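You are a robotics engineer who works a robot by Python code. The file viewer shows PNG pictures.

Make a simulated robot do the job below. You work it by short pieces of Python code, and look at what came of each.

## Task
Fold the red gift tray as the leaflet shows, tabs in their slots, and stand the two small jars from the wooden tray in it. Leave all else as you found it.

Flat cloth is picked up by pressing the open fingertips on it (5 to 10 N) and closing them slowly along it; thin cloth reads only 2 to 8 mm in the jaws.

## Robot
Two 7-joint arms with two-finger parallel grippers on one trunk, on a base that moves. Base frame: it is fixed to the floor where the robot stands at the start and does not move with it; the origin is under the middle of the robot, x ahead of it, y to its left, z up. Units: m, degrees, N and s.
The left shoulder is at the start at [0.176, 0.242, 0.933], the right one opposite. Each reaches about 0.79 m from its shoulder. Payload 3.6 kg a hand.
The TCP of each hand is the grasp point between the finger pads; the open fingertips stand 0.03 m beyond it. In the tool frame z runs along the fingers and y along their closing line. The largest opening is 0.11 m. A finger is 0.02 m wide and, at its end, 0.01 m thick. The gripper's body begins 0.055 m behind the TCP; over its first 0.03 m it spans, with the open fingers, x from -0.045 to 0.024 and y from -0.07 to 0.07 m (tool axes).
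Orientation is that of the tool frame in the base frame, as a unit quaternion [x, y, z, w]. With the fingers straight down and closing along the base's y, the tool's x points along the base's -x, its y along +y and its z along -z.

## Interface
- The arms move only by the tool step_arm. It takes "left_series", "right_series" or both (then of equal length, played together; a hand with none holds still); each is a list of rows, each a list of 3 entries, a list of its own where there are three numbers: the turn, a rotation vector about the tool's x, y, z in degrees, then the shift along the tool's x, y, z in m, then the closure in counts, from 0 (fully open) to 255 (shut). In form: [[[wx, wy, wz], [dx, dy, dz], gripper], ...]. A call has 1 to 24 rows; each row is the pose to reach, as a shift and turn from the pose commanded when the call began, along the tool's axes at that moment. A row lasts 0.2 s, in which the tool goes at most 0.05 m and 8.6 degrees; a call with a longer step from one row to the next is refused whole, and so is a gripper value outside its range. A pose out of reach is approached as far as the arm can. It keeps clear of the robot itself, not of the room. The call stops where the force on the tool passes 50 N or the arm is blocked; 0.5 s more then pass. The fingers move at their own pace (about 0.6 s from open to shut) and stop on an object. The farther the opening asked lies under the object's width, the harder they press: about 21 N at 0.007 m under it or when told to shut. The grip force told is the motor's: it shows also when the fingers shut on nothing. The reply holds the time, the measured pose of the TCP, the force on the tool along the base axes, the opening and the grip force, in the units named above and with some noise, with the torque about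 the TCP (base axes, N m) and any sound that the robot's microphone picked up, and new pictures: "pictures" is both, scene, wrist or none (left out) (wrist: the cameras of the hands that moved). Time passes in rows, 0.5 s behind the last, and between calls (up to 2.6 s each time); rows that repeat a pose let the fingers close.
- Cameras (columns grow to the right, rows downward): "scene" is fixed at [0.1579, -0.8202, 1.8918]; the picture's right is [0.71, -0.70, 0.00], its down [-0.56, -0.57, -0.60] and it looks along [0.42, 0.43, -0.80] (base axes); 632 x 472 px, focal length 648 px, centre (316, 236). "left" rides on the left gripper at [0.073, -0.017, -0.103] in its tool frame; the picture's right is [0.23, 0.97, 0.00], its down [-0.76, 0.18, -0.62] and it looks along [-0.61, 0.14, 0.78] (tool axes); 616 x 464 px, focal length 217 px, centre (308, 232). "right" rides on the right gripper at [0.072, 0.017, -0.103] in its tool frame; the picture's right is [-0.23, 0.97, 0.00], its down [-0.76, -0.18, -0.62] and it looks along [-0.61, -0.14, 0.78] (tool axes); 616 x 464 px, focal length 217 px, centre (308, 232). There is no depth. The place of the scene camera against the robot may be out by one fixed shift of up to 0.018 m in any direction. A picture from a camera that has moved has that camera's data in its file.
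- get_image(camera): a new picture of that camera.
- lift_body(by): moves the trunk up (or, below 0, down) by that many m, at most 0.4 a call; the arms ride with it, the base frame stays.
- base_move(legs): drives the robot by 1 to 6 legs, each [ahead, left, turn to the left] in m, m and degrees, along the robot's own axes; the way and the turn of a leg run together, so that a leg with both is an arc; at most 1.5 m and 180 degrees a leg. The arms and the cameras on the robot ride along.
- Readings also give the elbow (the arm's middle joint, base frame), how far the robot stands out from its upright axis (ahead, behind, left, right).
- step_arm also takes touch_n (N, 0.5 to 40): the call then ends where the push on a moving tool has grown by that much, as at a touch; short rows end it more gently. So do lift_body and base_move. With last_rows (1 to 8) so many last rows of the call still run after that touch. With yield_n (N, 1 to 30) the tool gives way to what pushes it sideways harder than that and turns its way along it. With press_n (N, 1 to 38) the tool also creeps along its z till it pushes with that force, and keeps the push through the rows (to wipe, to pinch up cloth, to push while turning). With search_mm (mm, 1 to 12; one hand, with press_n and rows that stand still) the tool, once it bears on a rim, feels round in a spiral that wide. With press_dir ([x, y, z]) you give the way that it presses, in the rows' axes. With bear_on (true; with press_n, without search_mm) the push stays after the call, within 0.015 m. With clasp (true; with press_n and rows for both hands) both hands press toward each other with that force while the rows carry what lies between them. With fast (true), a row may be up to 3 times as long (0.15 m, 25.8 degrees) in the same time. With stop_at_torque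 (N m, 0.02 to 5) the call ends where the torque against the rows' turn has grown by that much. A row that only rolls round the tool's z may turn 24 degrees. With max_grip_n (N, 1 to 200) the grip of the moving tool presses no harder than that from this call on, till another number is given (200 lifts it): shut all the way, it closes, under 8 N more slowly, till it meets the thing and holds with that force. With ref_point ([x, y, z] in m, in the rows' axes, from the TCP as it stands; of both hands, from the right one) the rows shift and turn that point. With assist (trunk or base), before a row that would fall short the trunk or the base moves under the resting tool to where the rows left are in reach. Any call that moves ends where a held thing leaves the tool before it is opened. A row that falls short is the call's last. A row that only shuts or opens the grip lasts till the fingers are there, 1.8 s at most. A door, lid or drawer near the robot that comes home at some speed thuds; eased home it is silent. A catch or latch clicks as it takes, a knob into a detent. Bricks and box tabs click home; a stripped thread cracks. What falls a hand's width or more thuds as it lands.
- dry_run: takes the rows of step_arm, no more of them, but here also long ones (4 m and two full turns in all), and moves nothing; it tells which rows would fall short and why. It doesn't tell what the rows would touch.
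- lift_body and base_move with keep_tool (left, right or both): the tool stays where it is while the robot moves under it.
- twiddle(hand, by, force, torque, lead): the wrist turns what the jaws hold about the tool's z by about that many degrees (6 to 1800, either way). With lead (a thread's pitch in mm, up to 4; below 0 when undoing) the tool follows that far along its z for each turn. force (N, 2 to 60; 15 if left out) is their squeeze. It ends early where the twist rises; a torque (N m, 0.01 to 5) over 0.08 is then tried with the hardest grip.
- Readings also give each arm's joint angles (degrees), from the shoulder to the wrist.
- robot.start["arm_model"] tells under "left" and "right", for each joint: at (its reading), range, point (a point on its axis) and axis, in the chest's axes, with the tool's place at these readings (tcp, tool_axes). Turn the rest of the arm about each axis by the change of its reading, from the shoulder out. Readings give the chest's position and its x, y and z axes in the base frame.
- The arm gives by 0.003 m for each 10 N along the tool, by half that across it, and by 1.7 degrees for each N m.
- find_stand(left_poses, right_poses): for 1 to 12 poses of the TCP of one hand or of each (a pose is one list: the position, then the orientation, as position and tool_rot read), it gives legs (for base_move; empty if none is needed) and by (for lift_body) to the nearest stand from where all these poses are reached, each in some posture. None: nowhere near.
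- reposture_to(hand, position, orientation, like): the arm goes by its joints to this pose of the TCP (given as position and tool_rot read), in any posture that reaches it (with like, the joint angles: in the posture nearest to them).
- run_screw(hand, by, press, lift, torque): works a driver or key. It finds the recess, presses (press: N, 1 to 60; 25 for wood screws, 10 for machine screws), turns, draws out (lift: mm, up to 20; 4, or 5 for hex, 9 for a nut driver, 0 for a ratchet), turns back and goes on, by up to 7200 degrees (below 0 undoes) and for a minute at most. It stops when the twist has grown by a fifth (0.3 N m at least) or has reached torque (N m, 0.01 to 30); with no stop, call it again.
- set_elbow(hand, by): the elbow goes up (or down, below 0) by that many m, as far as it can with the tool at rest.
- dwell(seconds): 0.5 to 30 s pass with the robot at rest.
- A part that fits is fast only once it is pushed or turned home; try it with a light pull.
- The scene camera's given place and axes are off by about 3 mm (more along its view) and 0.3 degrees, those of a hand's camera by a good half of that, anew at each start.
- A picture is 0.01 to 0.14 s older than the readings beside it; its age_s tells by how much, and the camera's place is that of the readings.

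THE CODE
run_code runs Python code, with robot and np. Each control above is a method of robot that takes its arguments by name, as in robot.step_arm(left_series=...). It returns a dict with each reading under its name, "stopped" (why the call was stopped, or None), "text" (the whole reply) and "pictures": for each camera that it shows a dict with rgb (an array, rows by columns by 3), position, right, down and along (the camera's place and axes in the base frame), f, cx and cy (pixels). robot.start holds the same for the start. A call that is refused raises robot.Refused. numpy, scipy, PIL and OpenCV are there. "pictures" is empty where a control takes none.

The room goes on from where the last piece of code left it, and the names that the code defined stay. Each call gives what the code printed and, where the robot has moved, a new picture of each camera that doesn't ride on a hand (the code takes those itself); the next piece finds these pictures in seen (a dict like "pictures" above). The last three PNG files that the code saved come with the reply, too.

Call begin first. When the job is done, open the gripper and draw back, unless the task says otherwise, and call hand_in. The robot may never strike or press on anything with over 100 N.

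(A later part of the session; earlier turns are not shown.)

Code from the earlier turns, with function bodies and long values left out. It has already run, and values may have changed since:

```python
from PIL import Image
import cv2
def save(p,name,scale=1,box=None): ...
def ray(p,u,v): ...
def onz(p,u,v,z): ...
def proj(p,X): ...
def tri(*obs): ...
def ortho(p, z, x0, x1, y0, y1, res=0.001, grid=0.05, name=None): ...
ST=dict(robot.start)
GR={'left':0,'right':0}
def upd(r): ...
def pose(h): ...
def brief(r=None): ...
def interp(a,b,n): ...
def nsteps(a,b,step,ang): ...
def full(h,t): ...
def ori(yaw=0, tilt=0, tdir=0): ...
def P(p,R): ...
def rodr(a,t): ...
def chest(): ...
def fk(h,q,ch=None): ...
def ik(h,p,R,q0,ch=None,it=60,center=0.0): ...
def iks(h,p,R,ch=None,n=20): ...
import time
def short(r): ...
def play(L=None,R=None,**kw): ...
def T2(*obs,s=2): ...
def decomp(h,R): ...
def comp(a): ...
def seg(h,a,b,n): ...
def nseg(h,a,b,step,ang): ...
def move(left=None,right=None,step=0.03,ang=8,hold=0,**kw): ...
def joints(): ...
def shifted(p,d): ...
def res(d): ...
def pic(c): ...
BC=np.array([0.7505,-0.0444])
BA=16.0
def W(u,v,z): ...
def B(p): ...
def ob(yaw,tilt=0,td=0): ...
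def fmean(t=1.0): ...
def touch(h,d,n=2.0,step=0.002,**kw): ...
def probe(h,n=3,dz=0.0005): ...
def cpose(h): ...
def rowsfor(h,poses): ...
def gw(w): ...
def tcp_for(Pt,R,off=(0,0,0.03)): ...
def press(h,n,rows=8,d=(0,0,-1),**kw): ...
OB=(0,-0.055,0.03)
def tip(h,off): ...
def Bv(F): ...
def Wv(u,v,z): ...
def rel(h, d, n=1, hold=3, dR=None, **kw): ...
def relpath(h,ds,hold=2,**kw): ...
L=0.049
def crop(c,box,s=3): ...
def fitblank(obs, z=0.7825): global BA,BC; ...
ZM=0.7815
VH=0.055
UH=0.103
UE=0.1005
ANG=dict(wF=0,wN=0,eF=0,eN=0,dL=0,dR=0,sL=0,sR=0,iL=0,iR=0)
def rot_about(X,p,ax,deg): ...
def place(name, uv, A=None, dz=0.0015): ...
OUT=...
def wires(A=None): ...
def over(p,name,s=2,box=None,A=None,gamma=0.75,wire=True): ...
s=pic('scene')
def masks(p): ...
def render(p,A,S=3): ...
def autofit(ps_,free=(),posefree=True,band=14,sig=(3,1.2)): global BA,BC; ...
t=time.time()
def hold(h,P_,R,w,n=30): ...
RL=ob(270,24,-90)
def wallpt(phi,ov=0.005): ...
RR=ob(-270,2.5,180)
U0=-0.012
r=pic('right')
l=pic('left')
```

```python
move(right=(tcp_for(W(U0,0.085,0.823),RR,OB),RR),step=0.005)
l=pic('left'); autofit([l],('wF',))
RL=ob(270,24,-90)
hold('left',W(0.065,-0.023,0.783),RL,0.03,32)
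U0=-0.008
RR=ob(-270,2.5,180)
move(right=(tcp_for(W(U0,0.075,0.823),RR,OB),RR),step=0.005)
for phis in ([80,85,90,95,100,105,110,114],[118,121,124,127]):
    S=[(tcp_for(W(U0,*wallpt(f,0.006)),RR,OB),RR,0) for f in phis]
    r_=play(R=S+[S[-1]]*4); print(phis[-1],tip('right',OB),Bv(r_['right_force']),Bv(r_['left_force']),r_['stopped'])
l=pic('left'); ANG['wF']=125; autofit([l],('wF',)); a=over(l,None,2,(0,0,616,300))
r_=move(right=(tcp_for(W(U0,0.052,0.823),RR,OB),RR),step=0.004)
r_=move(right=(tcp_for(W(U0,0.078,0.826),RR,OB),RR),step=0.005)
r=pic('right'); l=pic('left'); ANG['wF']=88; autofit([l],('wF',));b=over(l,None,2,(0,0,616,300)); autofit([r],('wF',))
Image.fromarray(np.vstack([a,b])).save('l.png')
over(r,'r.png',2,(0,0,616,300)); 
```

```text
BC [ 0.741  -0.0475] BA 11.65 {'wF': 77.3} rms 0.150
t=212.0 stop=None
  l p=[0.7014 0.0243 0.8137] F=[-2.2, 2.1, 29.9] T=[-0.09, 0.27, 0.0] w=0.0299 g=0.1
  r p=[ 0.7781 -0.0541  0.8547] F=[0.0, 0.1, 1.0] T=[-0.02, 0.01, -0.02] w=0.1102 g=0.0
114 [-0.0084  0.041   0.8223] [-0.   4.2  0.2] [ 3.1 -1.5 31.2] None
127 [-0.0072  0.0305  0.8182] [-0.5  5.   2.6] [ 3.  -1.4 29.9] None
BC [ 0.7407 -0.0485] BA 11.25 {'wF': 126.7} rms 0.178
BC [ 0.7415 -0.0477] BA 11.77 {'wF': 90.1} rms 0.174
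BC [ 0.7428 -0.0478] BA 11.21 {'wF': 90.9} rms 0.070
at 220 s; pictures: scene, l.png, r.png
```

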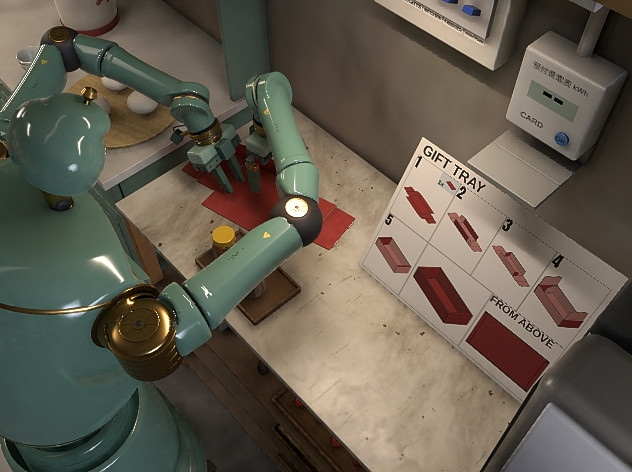

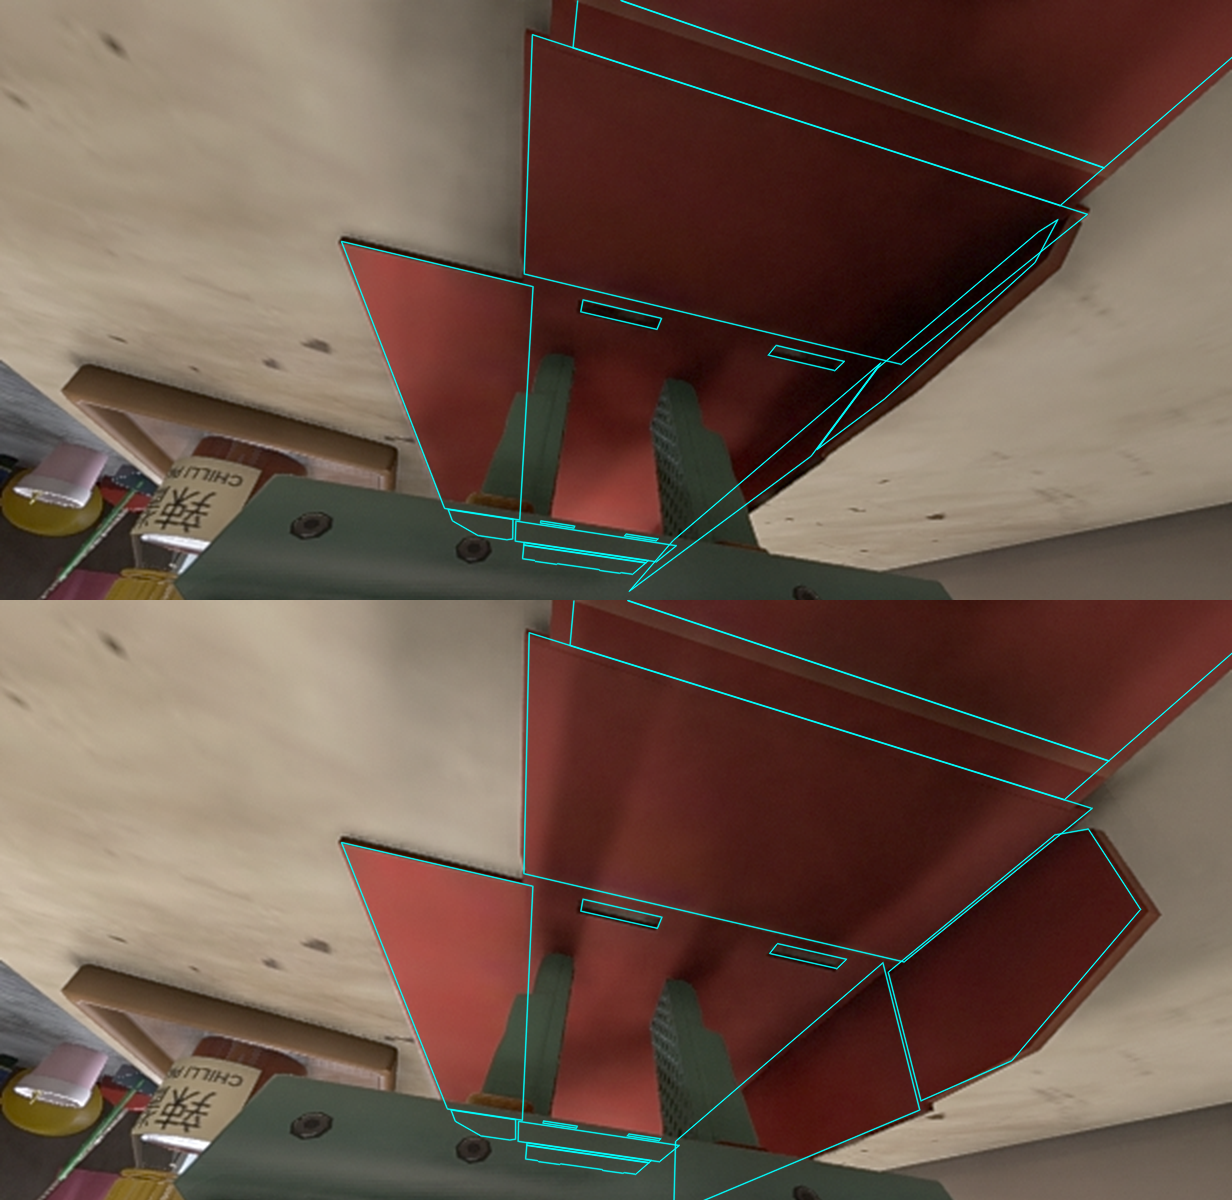

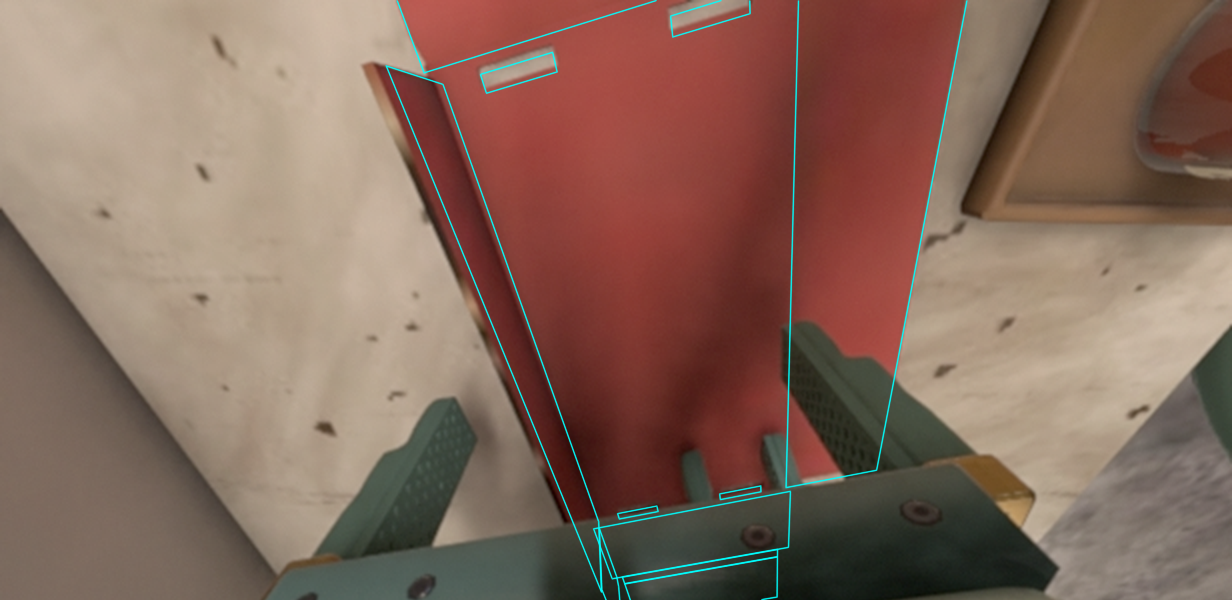

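```python
move(right=(tcp_for(W(-0.02,0.078,0.87),RR,OB),RR))
rel('left',[0,0,0.03],3,hold=0)
r_=move(left=(tcp_for(W(0.075,-0.03,0.86),RL),ob(270,10,-90)))
RH=ob(-270,24,90)
r_=move(right=(tcp_for(W(-0.06,-0.003,0.85),RH),RH,gw(0.07))); brief(r_); joints()
s=pic('scene'); l=pic('left'); r=pic('right')
autofit([l],('wF',)); autofit([r],('wF',)); autofit([s],('wF',))
over(s,'s.png',5,(170,130,370,270)); over(l,'l.png',2,(0,0,616,300)); over(r,'r.png',2,(0,0,616,300)); 
```

```text
t=224.8 stop=None
  l p=[0.6961 0.0347 0.8879] F=[0.7, 0.2, -0.6] T=[0.0, -0.01, -0.01] w=0.0300 g=0.0
  r p=[ 0.7517 -0.1183  0.8753] F=[0.1, -0.2, 0.0] T=[0.04, -0.01, -0.02] w=0.0701 g=0.0
  qL [136.8, 30.3, -107.3, 105.3, -91.9, 84.3, 146.6] el [0.5624, 0.3248, 1.1093] 
  qR [99.4, 26.1, -62.1, 88.1, -123.6, 114.8, 102.1] el [0.5954, -0.4061, 0.9481]
BC [ 0.7404 -0.0473] BA 11.83 {'wF': 91.1} rms 0.095
BC [ 0.7442 -0.0506] BA 10.88 {'wF': 92.6} rms 0.090
BC [ 0.7424 -0.0465] BA 11.84 {'wF': 91.4} rms 0.058
at 225 s; pictures: scene, s.png, l.png, r.png
```

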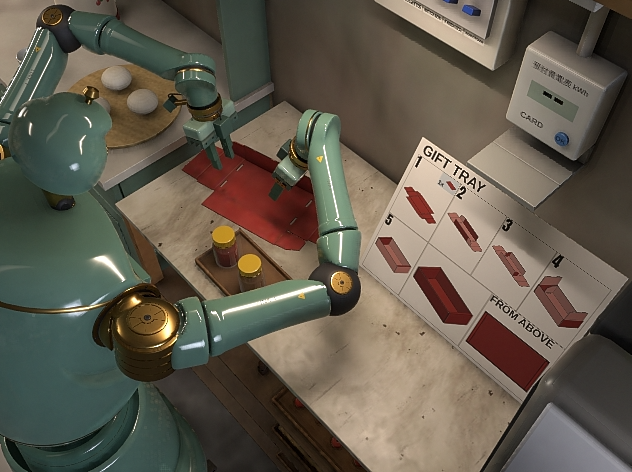

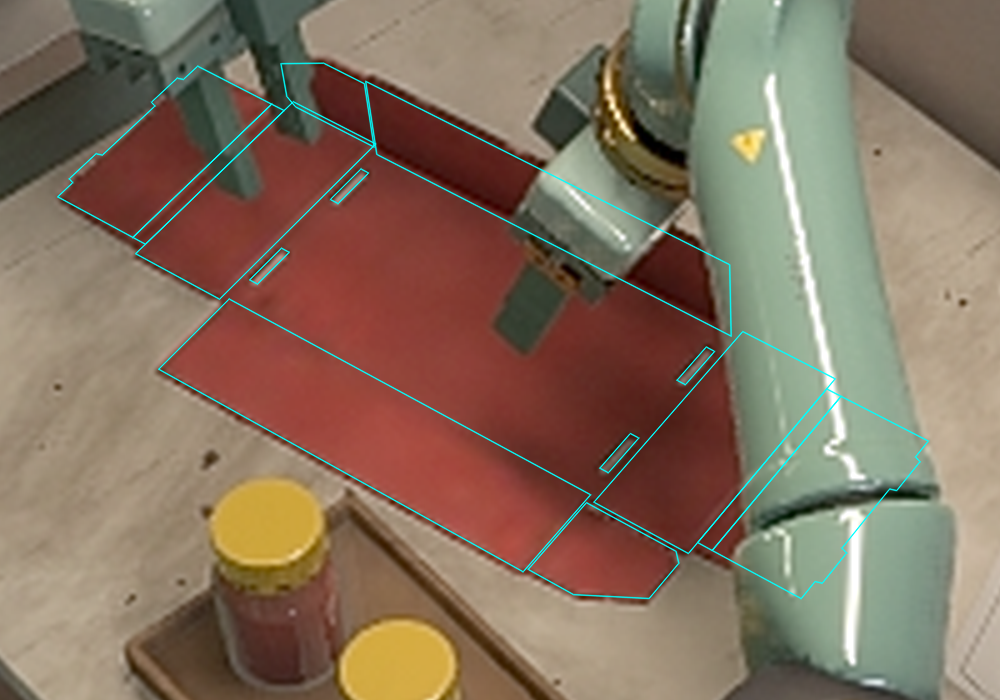

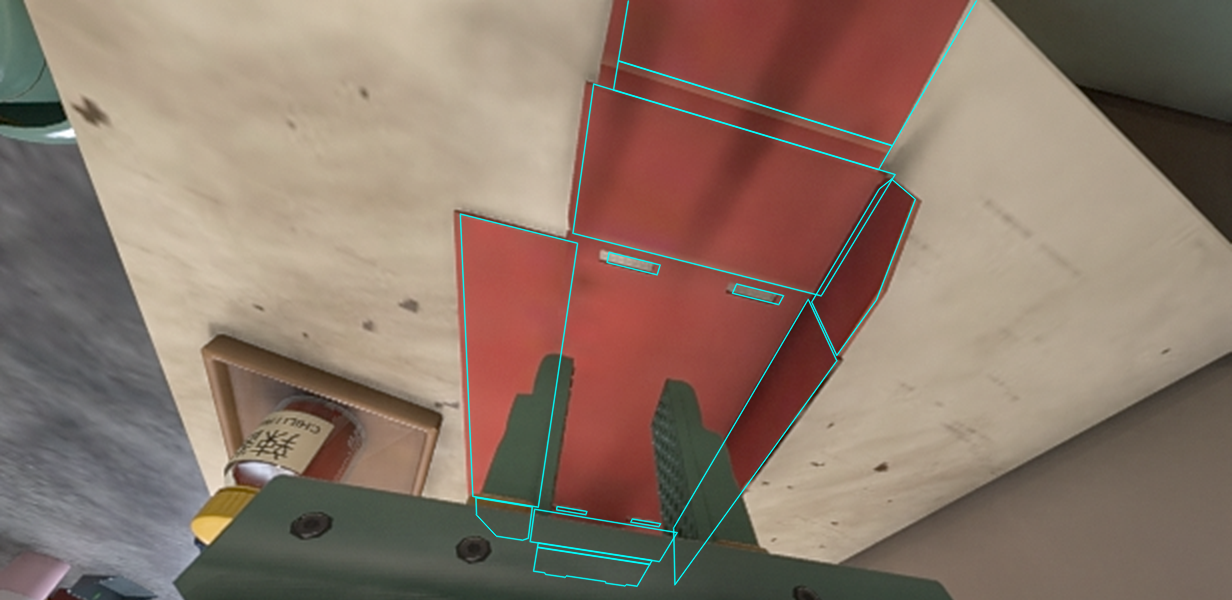

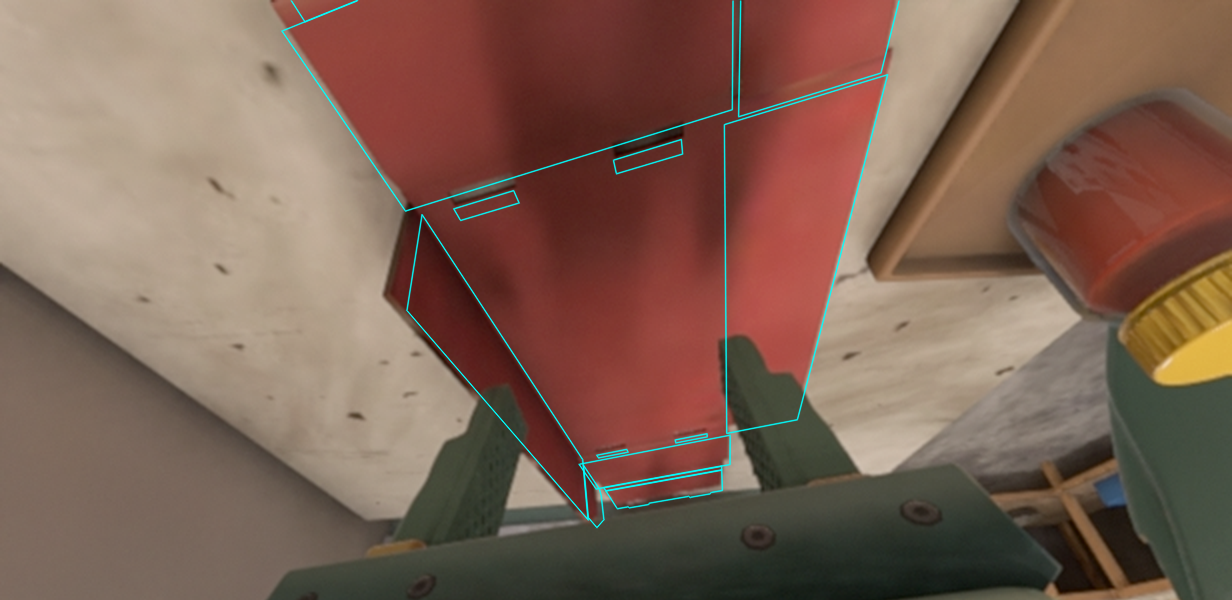

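```python
BC=np.array([0.7418,-0.0478]); BA=11.6
upd(robot.set_elbow(hand='right',by=0.08))
RH=ob(-270,24,90)
hold('right',W(-0.06,-0.004,0.783),RH,0.07,35); joints()
RF=ob(270,2.5,0); U0=0.017
r_=move(left=(tcp_for(W(U0+0.01,-0.110,0.86),RF,OB),RF,0),hold=2)
r_=move(left=(tcp_for(W(U0,-0.110,0.80),RF,OB),RF,0),step=0.015); brief(r_); joints()
over(pic('left'),'l.png',2,(0,0,616,300));
```

```text
t=232.4 stop=None
  l p=[0.6929 0.0328 0.8897] F=[-0.1, 0.3, 0.3] T=[0.01, -0.06, -0.02] w=0.0300 g=0.0
  r p=[ 0.751  -0.1197  0.8147] F=[0.3, -2.6, 34.7] T=[-0.06, 0.39, 0.01] w=0.0701 g=0.0
  qL [136.6, 30.2, -107.4, 105.1, -92.0, 84.2, 146.5] el [0.5659, 0.3274, 1.1085] 
  qR [110.5, 30.8, -91.2, 88.2, -96.9, 84.3, 108.8] el [0.5912, -0.4244, 0.9942]
t=235.6 stop=None
  l p=[ 0.6842 -0.0424  0.8306] F=[-0.4, 0.4, 0.6] T=[-0.04, 0.0, -0.01] w=0.1099 g=0.0
  r p=[ 0.751  -0.1197  0.8147] F=[0.8, -1.5, 34.2] T=[-0.02, 0.41, 0.07] w=0.0701 g=0.1
  qL [132.6, 10.3, -110.8, 97.1, -97.5, 85.7, 157.1] el [0.6, 0.2201, 1.1021] 
  qR [110.5, 30.8, -91.2, 88.3, -96.9, 84.3, 108.8] el [0.5912, -0.4244, 0.9942]
at 236 s; pictures: scene, l.png
```

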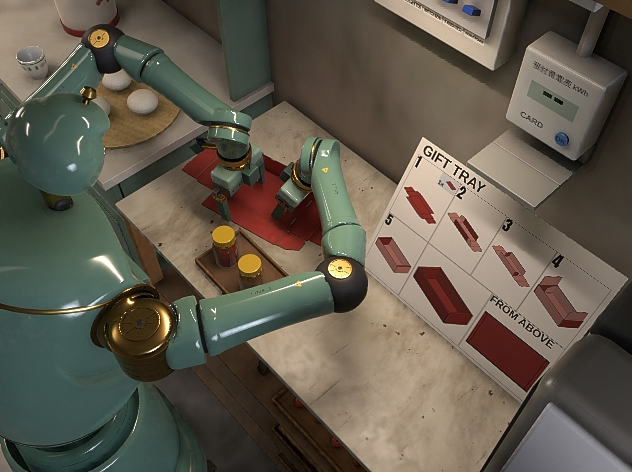

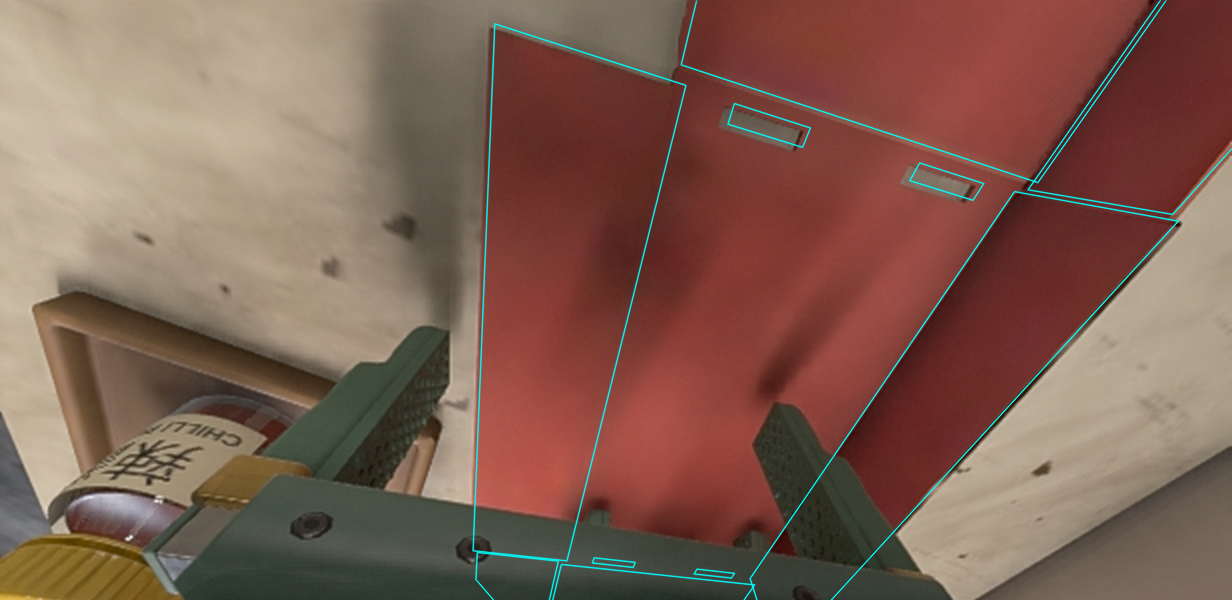

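```python
def edgelift(h,off,inward,want=11,Lr=0.049,phis=(2,4,6,8,10,14,18,23,28,34,40,47,54,62),cam=None,box=None):
    # inward: unit vector (u,v) in the blank's frame
    iu,iv=inward; Fin=lambda: -(Bv(ST[h+'_force'])[:2]@np.array(inward))
    r_=touch(h,[0,0,-0.014],3.0,0.001); print('table',tip(h,off),r_['stopped'] is not None)
    r_=rel(h,Wv(0,0,-0.001),1)
    for i in range(14):
        r_=rel(h,Wv(iu*0.0015,iv*0.0015,0),1,hold=3); print(tip(h,off),Bv(r_[h+'_force']))
        if Fin()>want: break
    else: print('no edge'); return
    phi=-1.5
    for nxt in phis:
        a0,a1=np.radians([phi,nxt]); F=Bv(ST[h+'_force']); Fr=Fin()*np.cos(a0)+F[2]*np.sin(a0)
        w_=want if nxt<30 else 6
        corr=np.clip((Fr-w_)*0.0003,-0.001,0.001) if nxt<42 else max(0,(Fr-w_)*0.0003)
        din=Lr*(np.cos(a0)-np.cos(a1))-corr
        r_=rel(h,Wv(iu*din,iv*din,Lr*(np.sin(a1)-np.sin(a0))*(1 if nxt<30 else 0.85)),2,hold=3); phi=nxt
        print(nxt,tip(h,off),Bv(r_[h+'_force']))
        if Fin()<1.5 and nxt<40: print('lost'); return
move(left=(tcp_for(W(U0,-0.110,0.788),RF,OB),RF,0),step=0.015)
edgelift('left',OB,(0,1))
ANG['wN']=60; l=pic('left'); autofit([l],('wN',)); over(l,'l.png',2,(0,0,616,300));
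```

```text
table [ 0.0171 -0.1103  0.7797] True
[ 0.017  -0.11    0.7796] [ 0.9 -2.8  2. ]
[ 0.0164 -0.1074  0.7823] [ 0.9 -2.9  2.7]
[ 0.0167 -0.1069  0.7809] [-1.  -0.8  1.2]
[ 0.0161 -0.105   0.7803] [-0.6 -1.5  2.3]
[ 0.0165 -0.1045  0.7804] [ 0.  -4.1  2.5]
[ 0.0165 -0.1045  0.7805] [-0.  -6.4  2.7]
[ 0.0167 -0.1041  0.7804] [ 0.8 -7.7  1. ]
[ 0.0168 -0.1024  0.7804] [  2.1 -10.6   0.9]
[ 0.0182 -0.101   0.7805] [  0.5 -11.    0.8]
[ 0.0186 -0.1018  0.7801] [  2.1 -14.4   1.6]
2 [ 0.0183 -0.1018  0.7823] [  3.2 -10.4  -0.3]
4 [ 0.0173 -0.1023  0.783 ] [  1.7 -11.8  -0.7]
6 [ 0.0191 -0.0998  0.7851] [ 1.1 -9.4 -1.6]
8 [ 0.0184 -0.1009  0.7874] [  0.  -12.1  -2.2]
10 [ 0.0172 -0.1001  0.7892] [  4.  -11.2  -2.6]
14 [ 0.0181 -0.1006  0.7925] [  3.9 -11.4  -1.6]
18 [ 0.0163 -0.0937  0.7962] [-0.5  0.2 -0.3]
lost
BC [ 0.7454 -0.0476] BA 10.65 {'wN': 26.5} rms 0.073
at 257 s; pictures: scene, l.png
```

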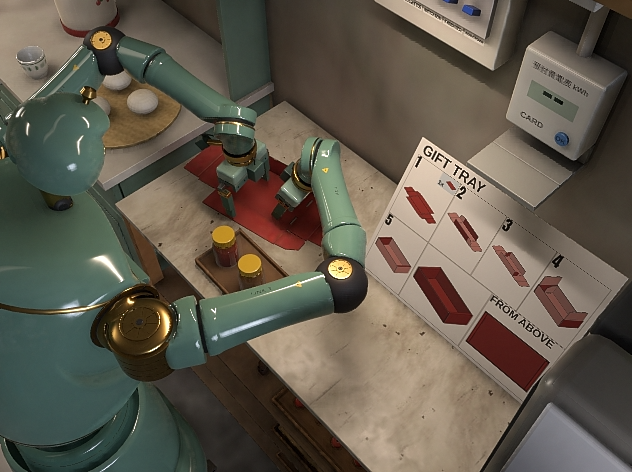

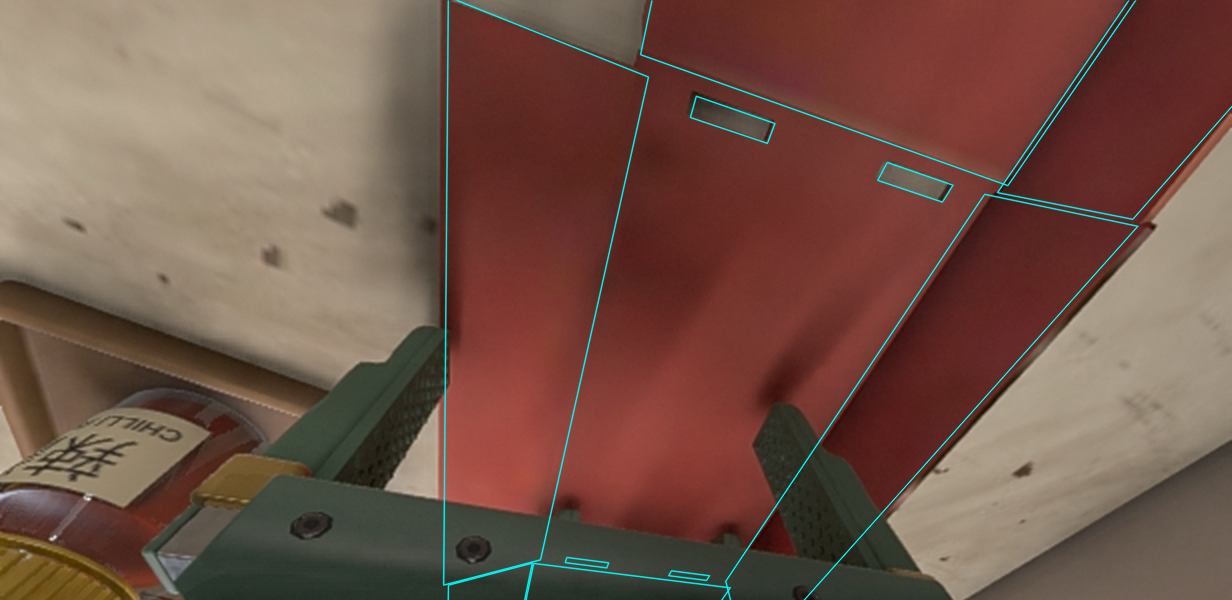

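```python
move(left=(tcp_for(W(U0,-0.111,0.802),RF,OB),RF,0),step=0.015)
ANG['wN']=5; s=pic('scene'); l=pic('left'); r=pic('right'); autofit([r],('wN',)); autofit([s],('wN',)); autofit([s,l],('wN',))
over(s,'s.png',5,(170,130,370,270)); over(l,'l.png',2,(0,0,616,300)); over(r,'r.png',2,(0,0,616,300)); 
```

```text
BC [ 0.744  -0.0488] BA 10.94 {'wN': -3.6} rms 0.116
BC [ 0.7452 -0.0464] BA 10.37 {'wN': 0.8} rms 0.085
BC [ 0.7448 -0.0488] BA 10.36 {'wN': 4.8} rms 0.069
at 257 s; pictures: scene, s.png, l.png, r.png
```

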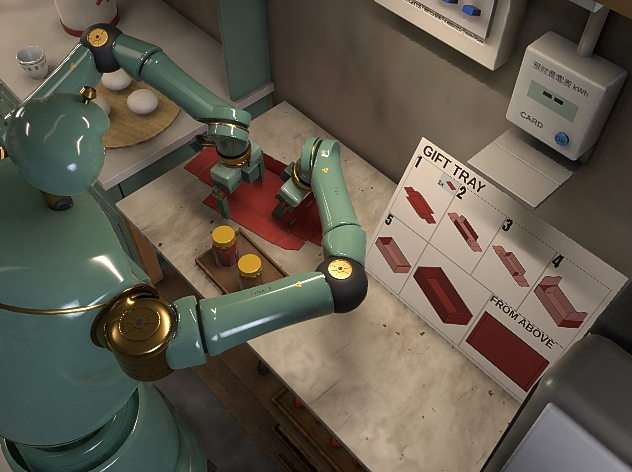

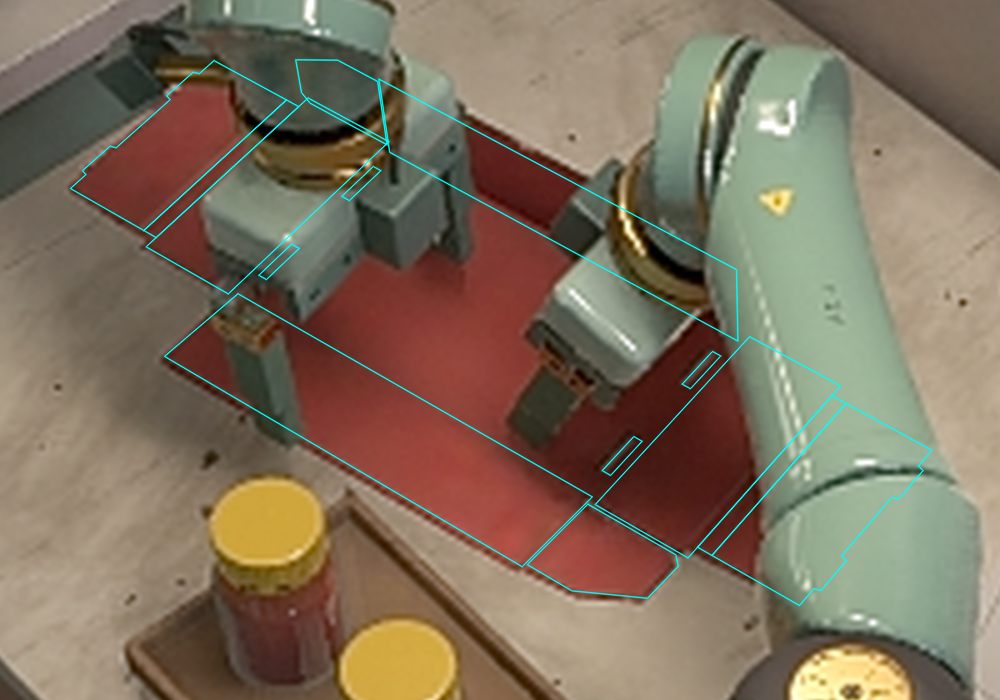

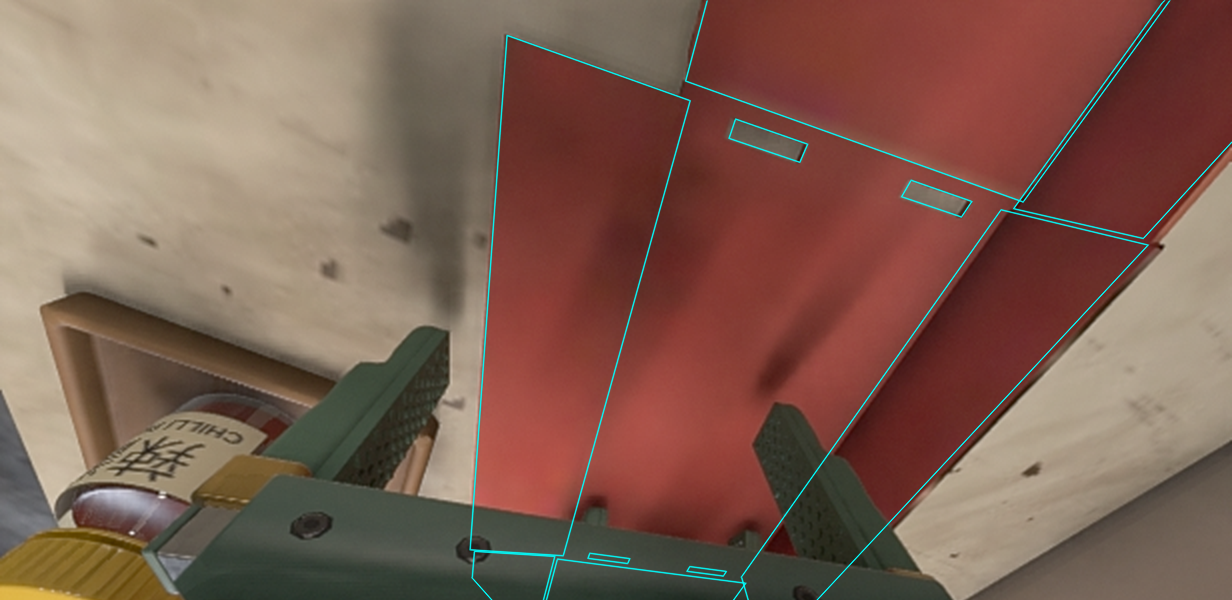

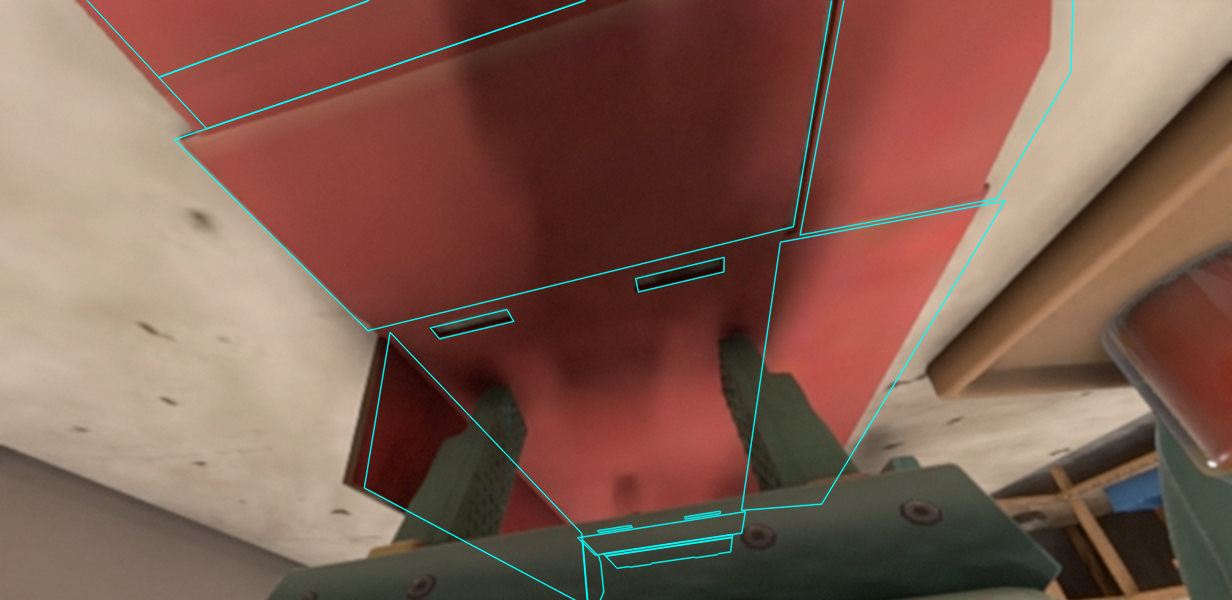

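```python
ANG['wN']=0; ANG['wF']=89; BC=np.array([0.7445,-0.0486]); BA=10.5
def edgelift2(h,off,inward,want=12,Lr=0.049,phis=(4,9,14,19,24,29,34,40),bias=0.0015,down=0.0012):
    iu,iv=inward; Fin=lambda: -(Bv(ST[h+'_force'])[:2]@np.array(inward))
    r_=touch(h,[0,0,-0.014],3.0,0.001); print('table',tip(h,off),r_['stopped'] is not None)
    r_=rel(h,Wv(0,0,-down),1)
    for i in range(14):
        st=0.002 if Fin()<want-4 else 0.001
        r_=rel(h,Wv(iu*st,iv*st,0),1,hold=2); print(tip(h,off),Bv(r_[h+'_force']))
        if Fin()>want: break
    else: print('no edge'); return
    ds=[]
    for f in phis:
        a=np.radians(f); din=Lr*(1-np.cos(a))+bias*min(1,f/10)
        ds.append(Wv(iu*din,iv*din,Lr*np.sin(a)*(1 if f<22 else 0.97)+down*0.5))
    r_=relpath(h,ds); print('lifted',tip(h,off),Bv(r_[h+'_force']),r_['stopped'])
RF=ob(270,2.2,0); U0=0.014
move(left=(tcp_for(W(U0,-0.109,0.788),RF,OB),RF,0),step=0.015)
edgelift2('left',OB,(0,1))
ANG['wN']=38; r=pic('right'); autofit([r],('wN',)); over(r,'r.png',2,(0,0,616,300)); over(pic('left'),'l.png',2,(0,0,616,300));
```

```text
table [ 0.0143 -0.1085  0.7804] True
[ 0.0134 -0.1084  0.7797] [ 0.5 -2.8  2.8]
[ 0.0149 -0.1058  0.7794] [ 0.4 -0.9  1.8]
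[ 0.0144 -0.1041  0.7808] [ 0.7 -3.2  2.5]
[ 0.0145 -0.104   0.7808] [-1.8 -6.   1.7]
[ 0.0147 -0.1038  0.7809] [ -2.2 -10.4   1.3]
[ 0.0138 -0.1029  0.7807] [  0.2 -12.6   1.2]
lifted [ 0.0138 -0.0853  0.8099] [-0.6 -0.9 -0.3] None
BC [ 0.7441 -0.0494] BA 10.74 {'wN': -3.1} rms 0.149
at 268 s; pictures: scene, r.png, l.png
```

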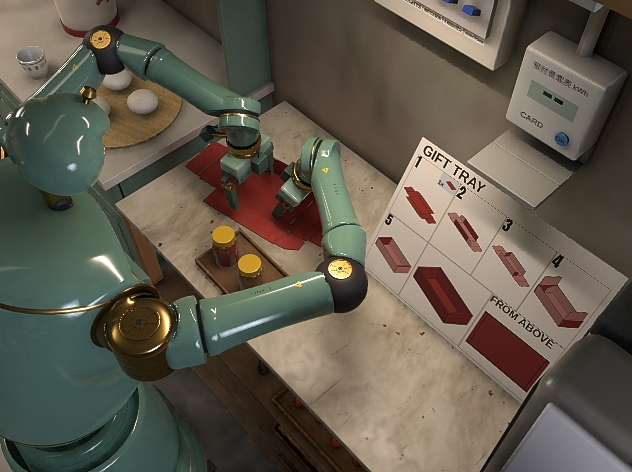

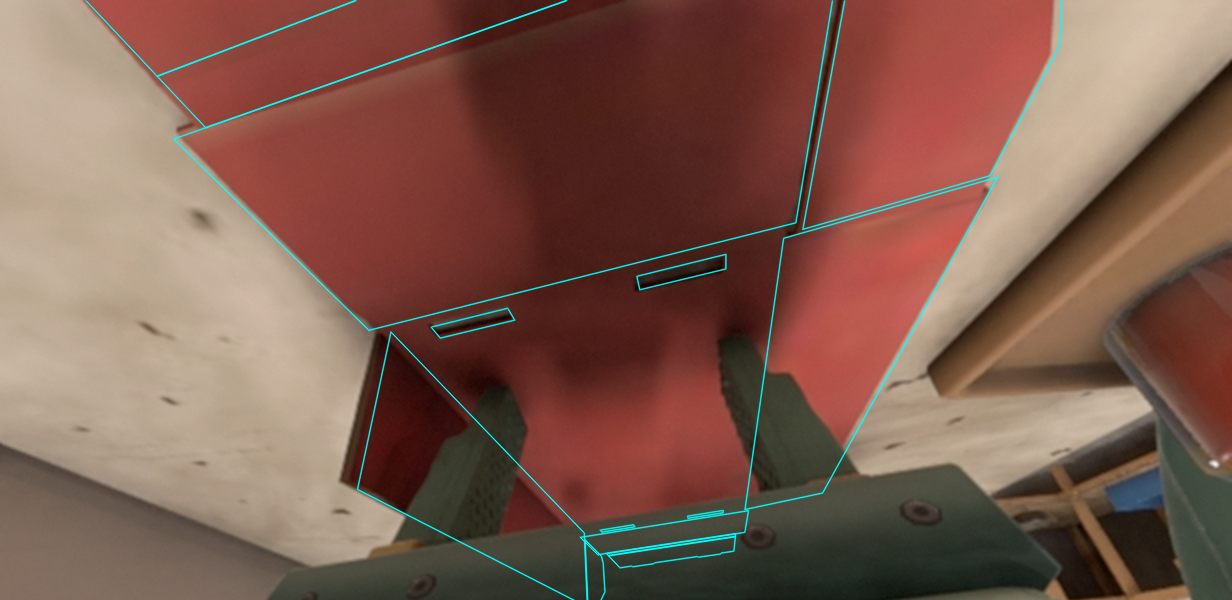

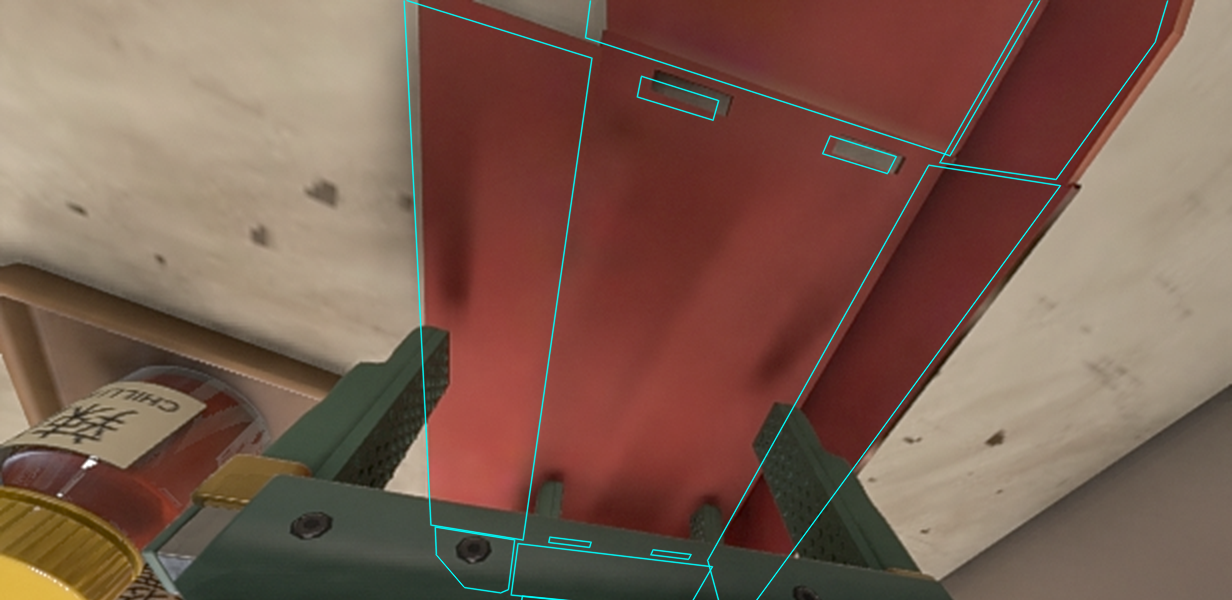

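```python
def dry(left=None,right=None):
    a={}
    T={h:full(h,t) for h,t in(('left',left),('right',right)) if t is not None}
    for h in T: a[h+'_series']=rowsfor(h,seg(h,pose(h),T[h],8))
    r=robot.dry_run(**a); print(r['text'])
move(left=(tcp_for(W(0.05,-0.115,0.85),RF,OB),RF,0))
RS=ob(270,48,0)
dry(left=(tcp_for(W(0.06,-0.125,0.80),RS,OB),RS,0))
for R_ in (RS,):
    print(ik('left',tcp_for(W(0.06,-0.125,0.80),R_,OB),R_,ST['left_joint angles'],center=0.2))
```

```text
left hand would fall short: row 8 (row 8: joint 5, 7 at its end (1 is at the shoulder); short by 0.005 m and 3.0 degrees; another posture of the arm reaches the last pose; with assist the robot looks for a place from which the rows are in reach)
(array([ 127.7356,    8.1632, -103.3548,  132.9441, -164.    ,  132.0974,  172.    ]), np.float64(0.03141666288590086), np.float64(0.0), array([0.6046, 0.2102, 1.0807]))
at 269 s; pictures: scene
```

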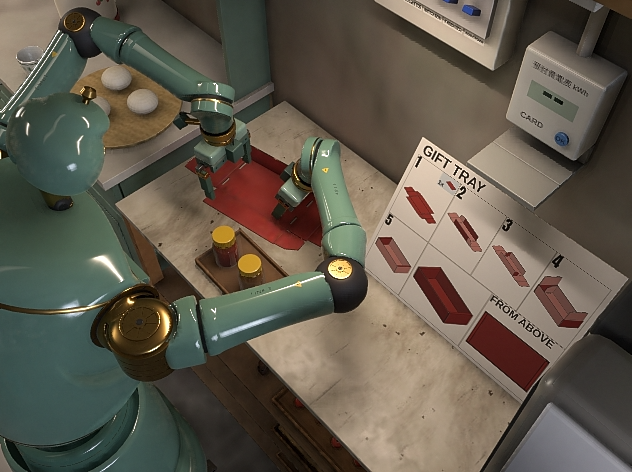

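```python
RS=ob(270,38,0)
r_=move(left=(tcp_for(W(0.06,-0.135,0.83),RS,OB),RS,0)); brief(r_); joints()
rel('right',[0,0,0.03],3,hold=0)
move(right=(tcp_for(W(-0.06,0,0.85),RH),RH))
RP=ob(-270)
r_=move(right=(tcp_for(W(-0.04,0.055,0.85),RP),RP,gw(0.03)),hold=2)
r_=move(right=(tcp_for(W(-0.04,0.0555,0.805),RP),RP),step=0.01,touch_n=4); brief(r_)
over(pic('right'),'r.png',2,(0,0,616,300));
```

```text
t=270.5 stop=None
  l p=[ 0.6243 -0.0112  0.8884] F=[-0.6, 0.3, 0.2] T=[-0.01, 0.01, 0.04] w=0.1099 g=0.1
  r p=[ 0.7529 -0.1196  0.8135] F=[3.7, 1.2, 33.6] T=[0.02, 0.48, -0.27] w=0.0690 g=0.1
  qL [129.6, 13.7, -96.1, 129.7, -149.7, 122.5, 172.7] el [0.5979, 0.2393, 1.0946] 
  qR [110.2, 30.6, -91.5, 87.8, -96.7, 83.6, 109.2] el [0.5896, -0.4257, 0.9939]
t=276.4 stop=None
  l p=[ 0.6264 -0.011   0.8876] F=[-0.1, 1.0, -0.4] T=[-0.01, -0.01, -0.03] w=0.1099 g=0.2
  r p=[ 0.807  -0.0778  0.8352] F=[0.1, -0.6, -0.8] T=[0.01, 0.0, 0.03] w=0.0300 g=0.1
at 276 s; pictures: scene, r.png
```

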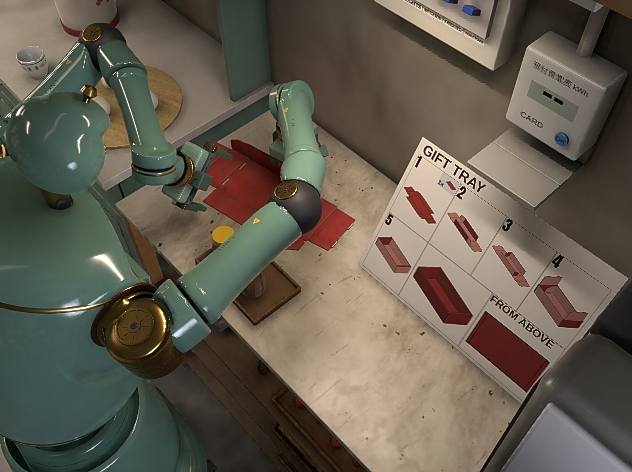

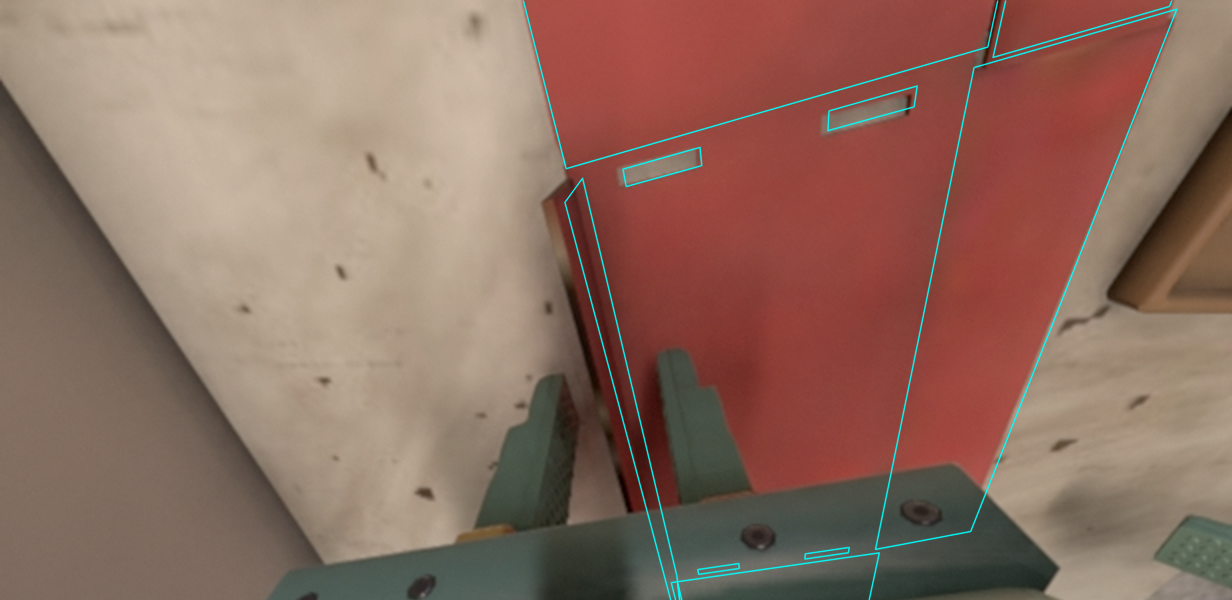

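```python
def grip(h,g,rows=4,**kw):
    GR[h]=g; return upd(robot.step_arm(**{h+'_series':[[[0,0,0],[0,0,0],g]]*rows},**kw))
r_=grip('right',255); brief(r_)
r_=rel('right',[0,0,0.032],4); brief(r_)
upd(robot.set_elbow(hand='left',by=-0.04))
r_=move(left=(tcp_for(W(0.06,-0.125,0.795),RS,OB),RS,0),step=0.015); brief(r_); joints()
r_=touch('left',[0,0,-0.014],3.0,0.001); print(tip('left',OB),r_['stopped'])
r_=rel('left',[0,0,0.001],1)
over(pic('left'),'l.png',2,(0,0,616,300),wire=False);over(pic('right'),'r.png',2,(0,0,616,300),wire=False);
```

```text
t=277.6 stop=None
  l p=[ 0.6264 -0.011   0.8876] F=[0.6, -0.2, 1.1] T=[0.01, -0.01, -0.02] w=0.1099 g=0.0
  r p=[ 0.8069 -0.0781  0.8353] F=[-0.5, -0.5, 1.0] T=[-0.1, 0.02, -0.04] w=0.0022 g=20.8
t=279.1 stop=None
  l p=[ 0.6264 -0.011   0.8876] F=[0.8, -0.1, -0.1] T=[-0.03, 0.0, -0.01] w=0.1099 g=0.1
  r p=[ 0.8061 -0.0777  0.868 ] F=[0.0, -0.6, 0.2] T=[-0.07, -0.02, -0.02] w=0.0022 g=20.7
t=281.7 stop=None
  l p=[ 0.6321 -0.0097  0.8534] F=[0.2, 0.4, 0.6] T=[0.0, 0.01, -0.02] w=0.1099 g=0.0
  r p=[ 0.8062 -0.078   0.868 ] F=[0.1, 0.1, -0.5] T=[0.03, -0.01, 0.0] w=0.0022 g=21.2
  qL [119.8, 14.1, -95.2, 129.8, -164.5, 131.6, 165.5] el [0.6141, 0.2445, 1.042] 
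  qR [125.5, 5.2, -104.3, 60.9, -103.9, 104.4, 99.5] el [0.611, -0.2901, 1.0692]
[ 0.0598 -0.1246  0.787 ] stopped in row 12 (left hand): the force on the tool changed by as much as was asked; the commanded pose now lies on the row's line, as far along as the tool got
at 286 s; pictures: scene, l.png, r.png
```

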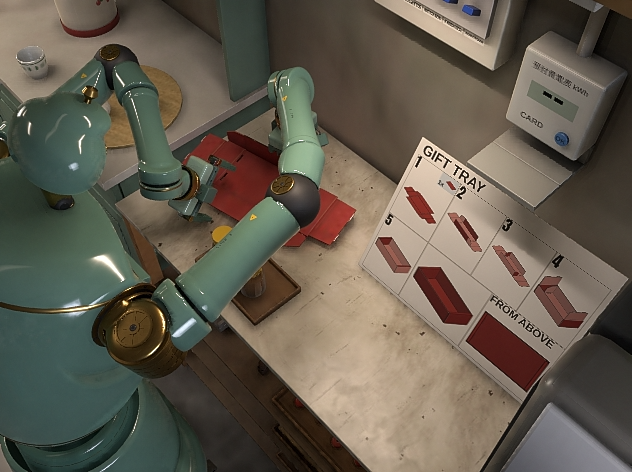

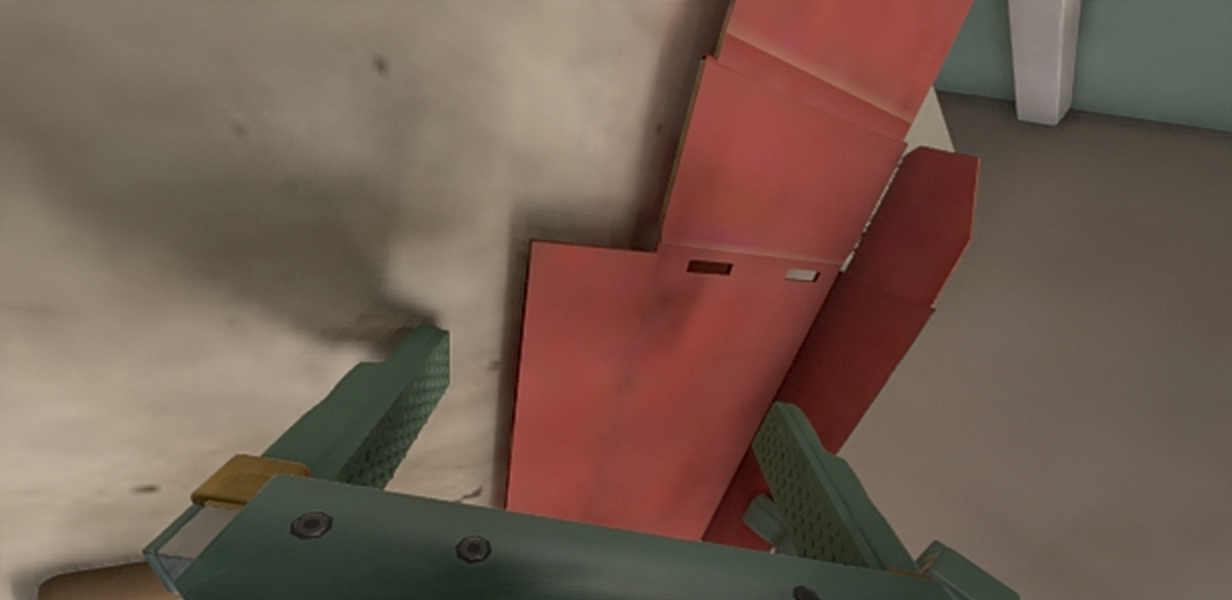

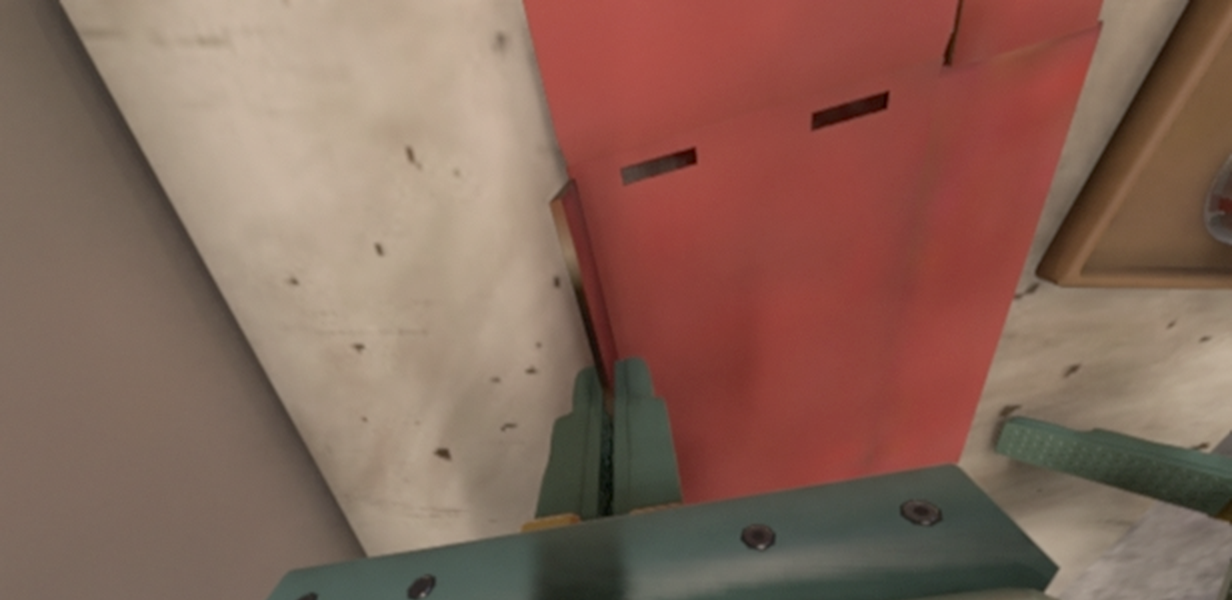

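```python
def onplane(p,u,v,axis,val,s=2):
    o,d=ray(p,u/s,v/s); ob_=B(o); db=B(o+d)-ob_; return ob_+db*(val-ob_[axis])/db[axis]
l=pic('left'); r=pic('right')
print(onplane(l,531,240,0,0.0995),onplane(l,531,240,1,-0.103),onplane(l,657,251,1,-0.057),onplane(l,935,309,1,0.055))
print(onplane(r,1101,22,0,-0.1005),onplane(r,1101,22,1,-0.103))
```

```text
[ 0.0995 -0.1065  0.7956] [ 0.0979 -0.103   0.7898] [ 0.0993 -0.057   0.7982] [0.0999 0.055  0.8607]
[-0.1005 -0.1448  0.7417] [-0.1031 -0.103   0.794 ]
at 286 s; pictures: none, as the robot has not moved
```

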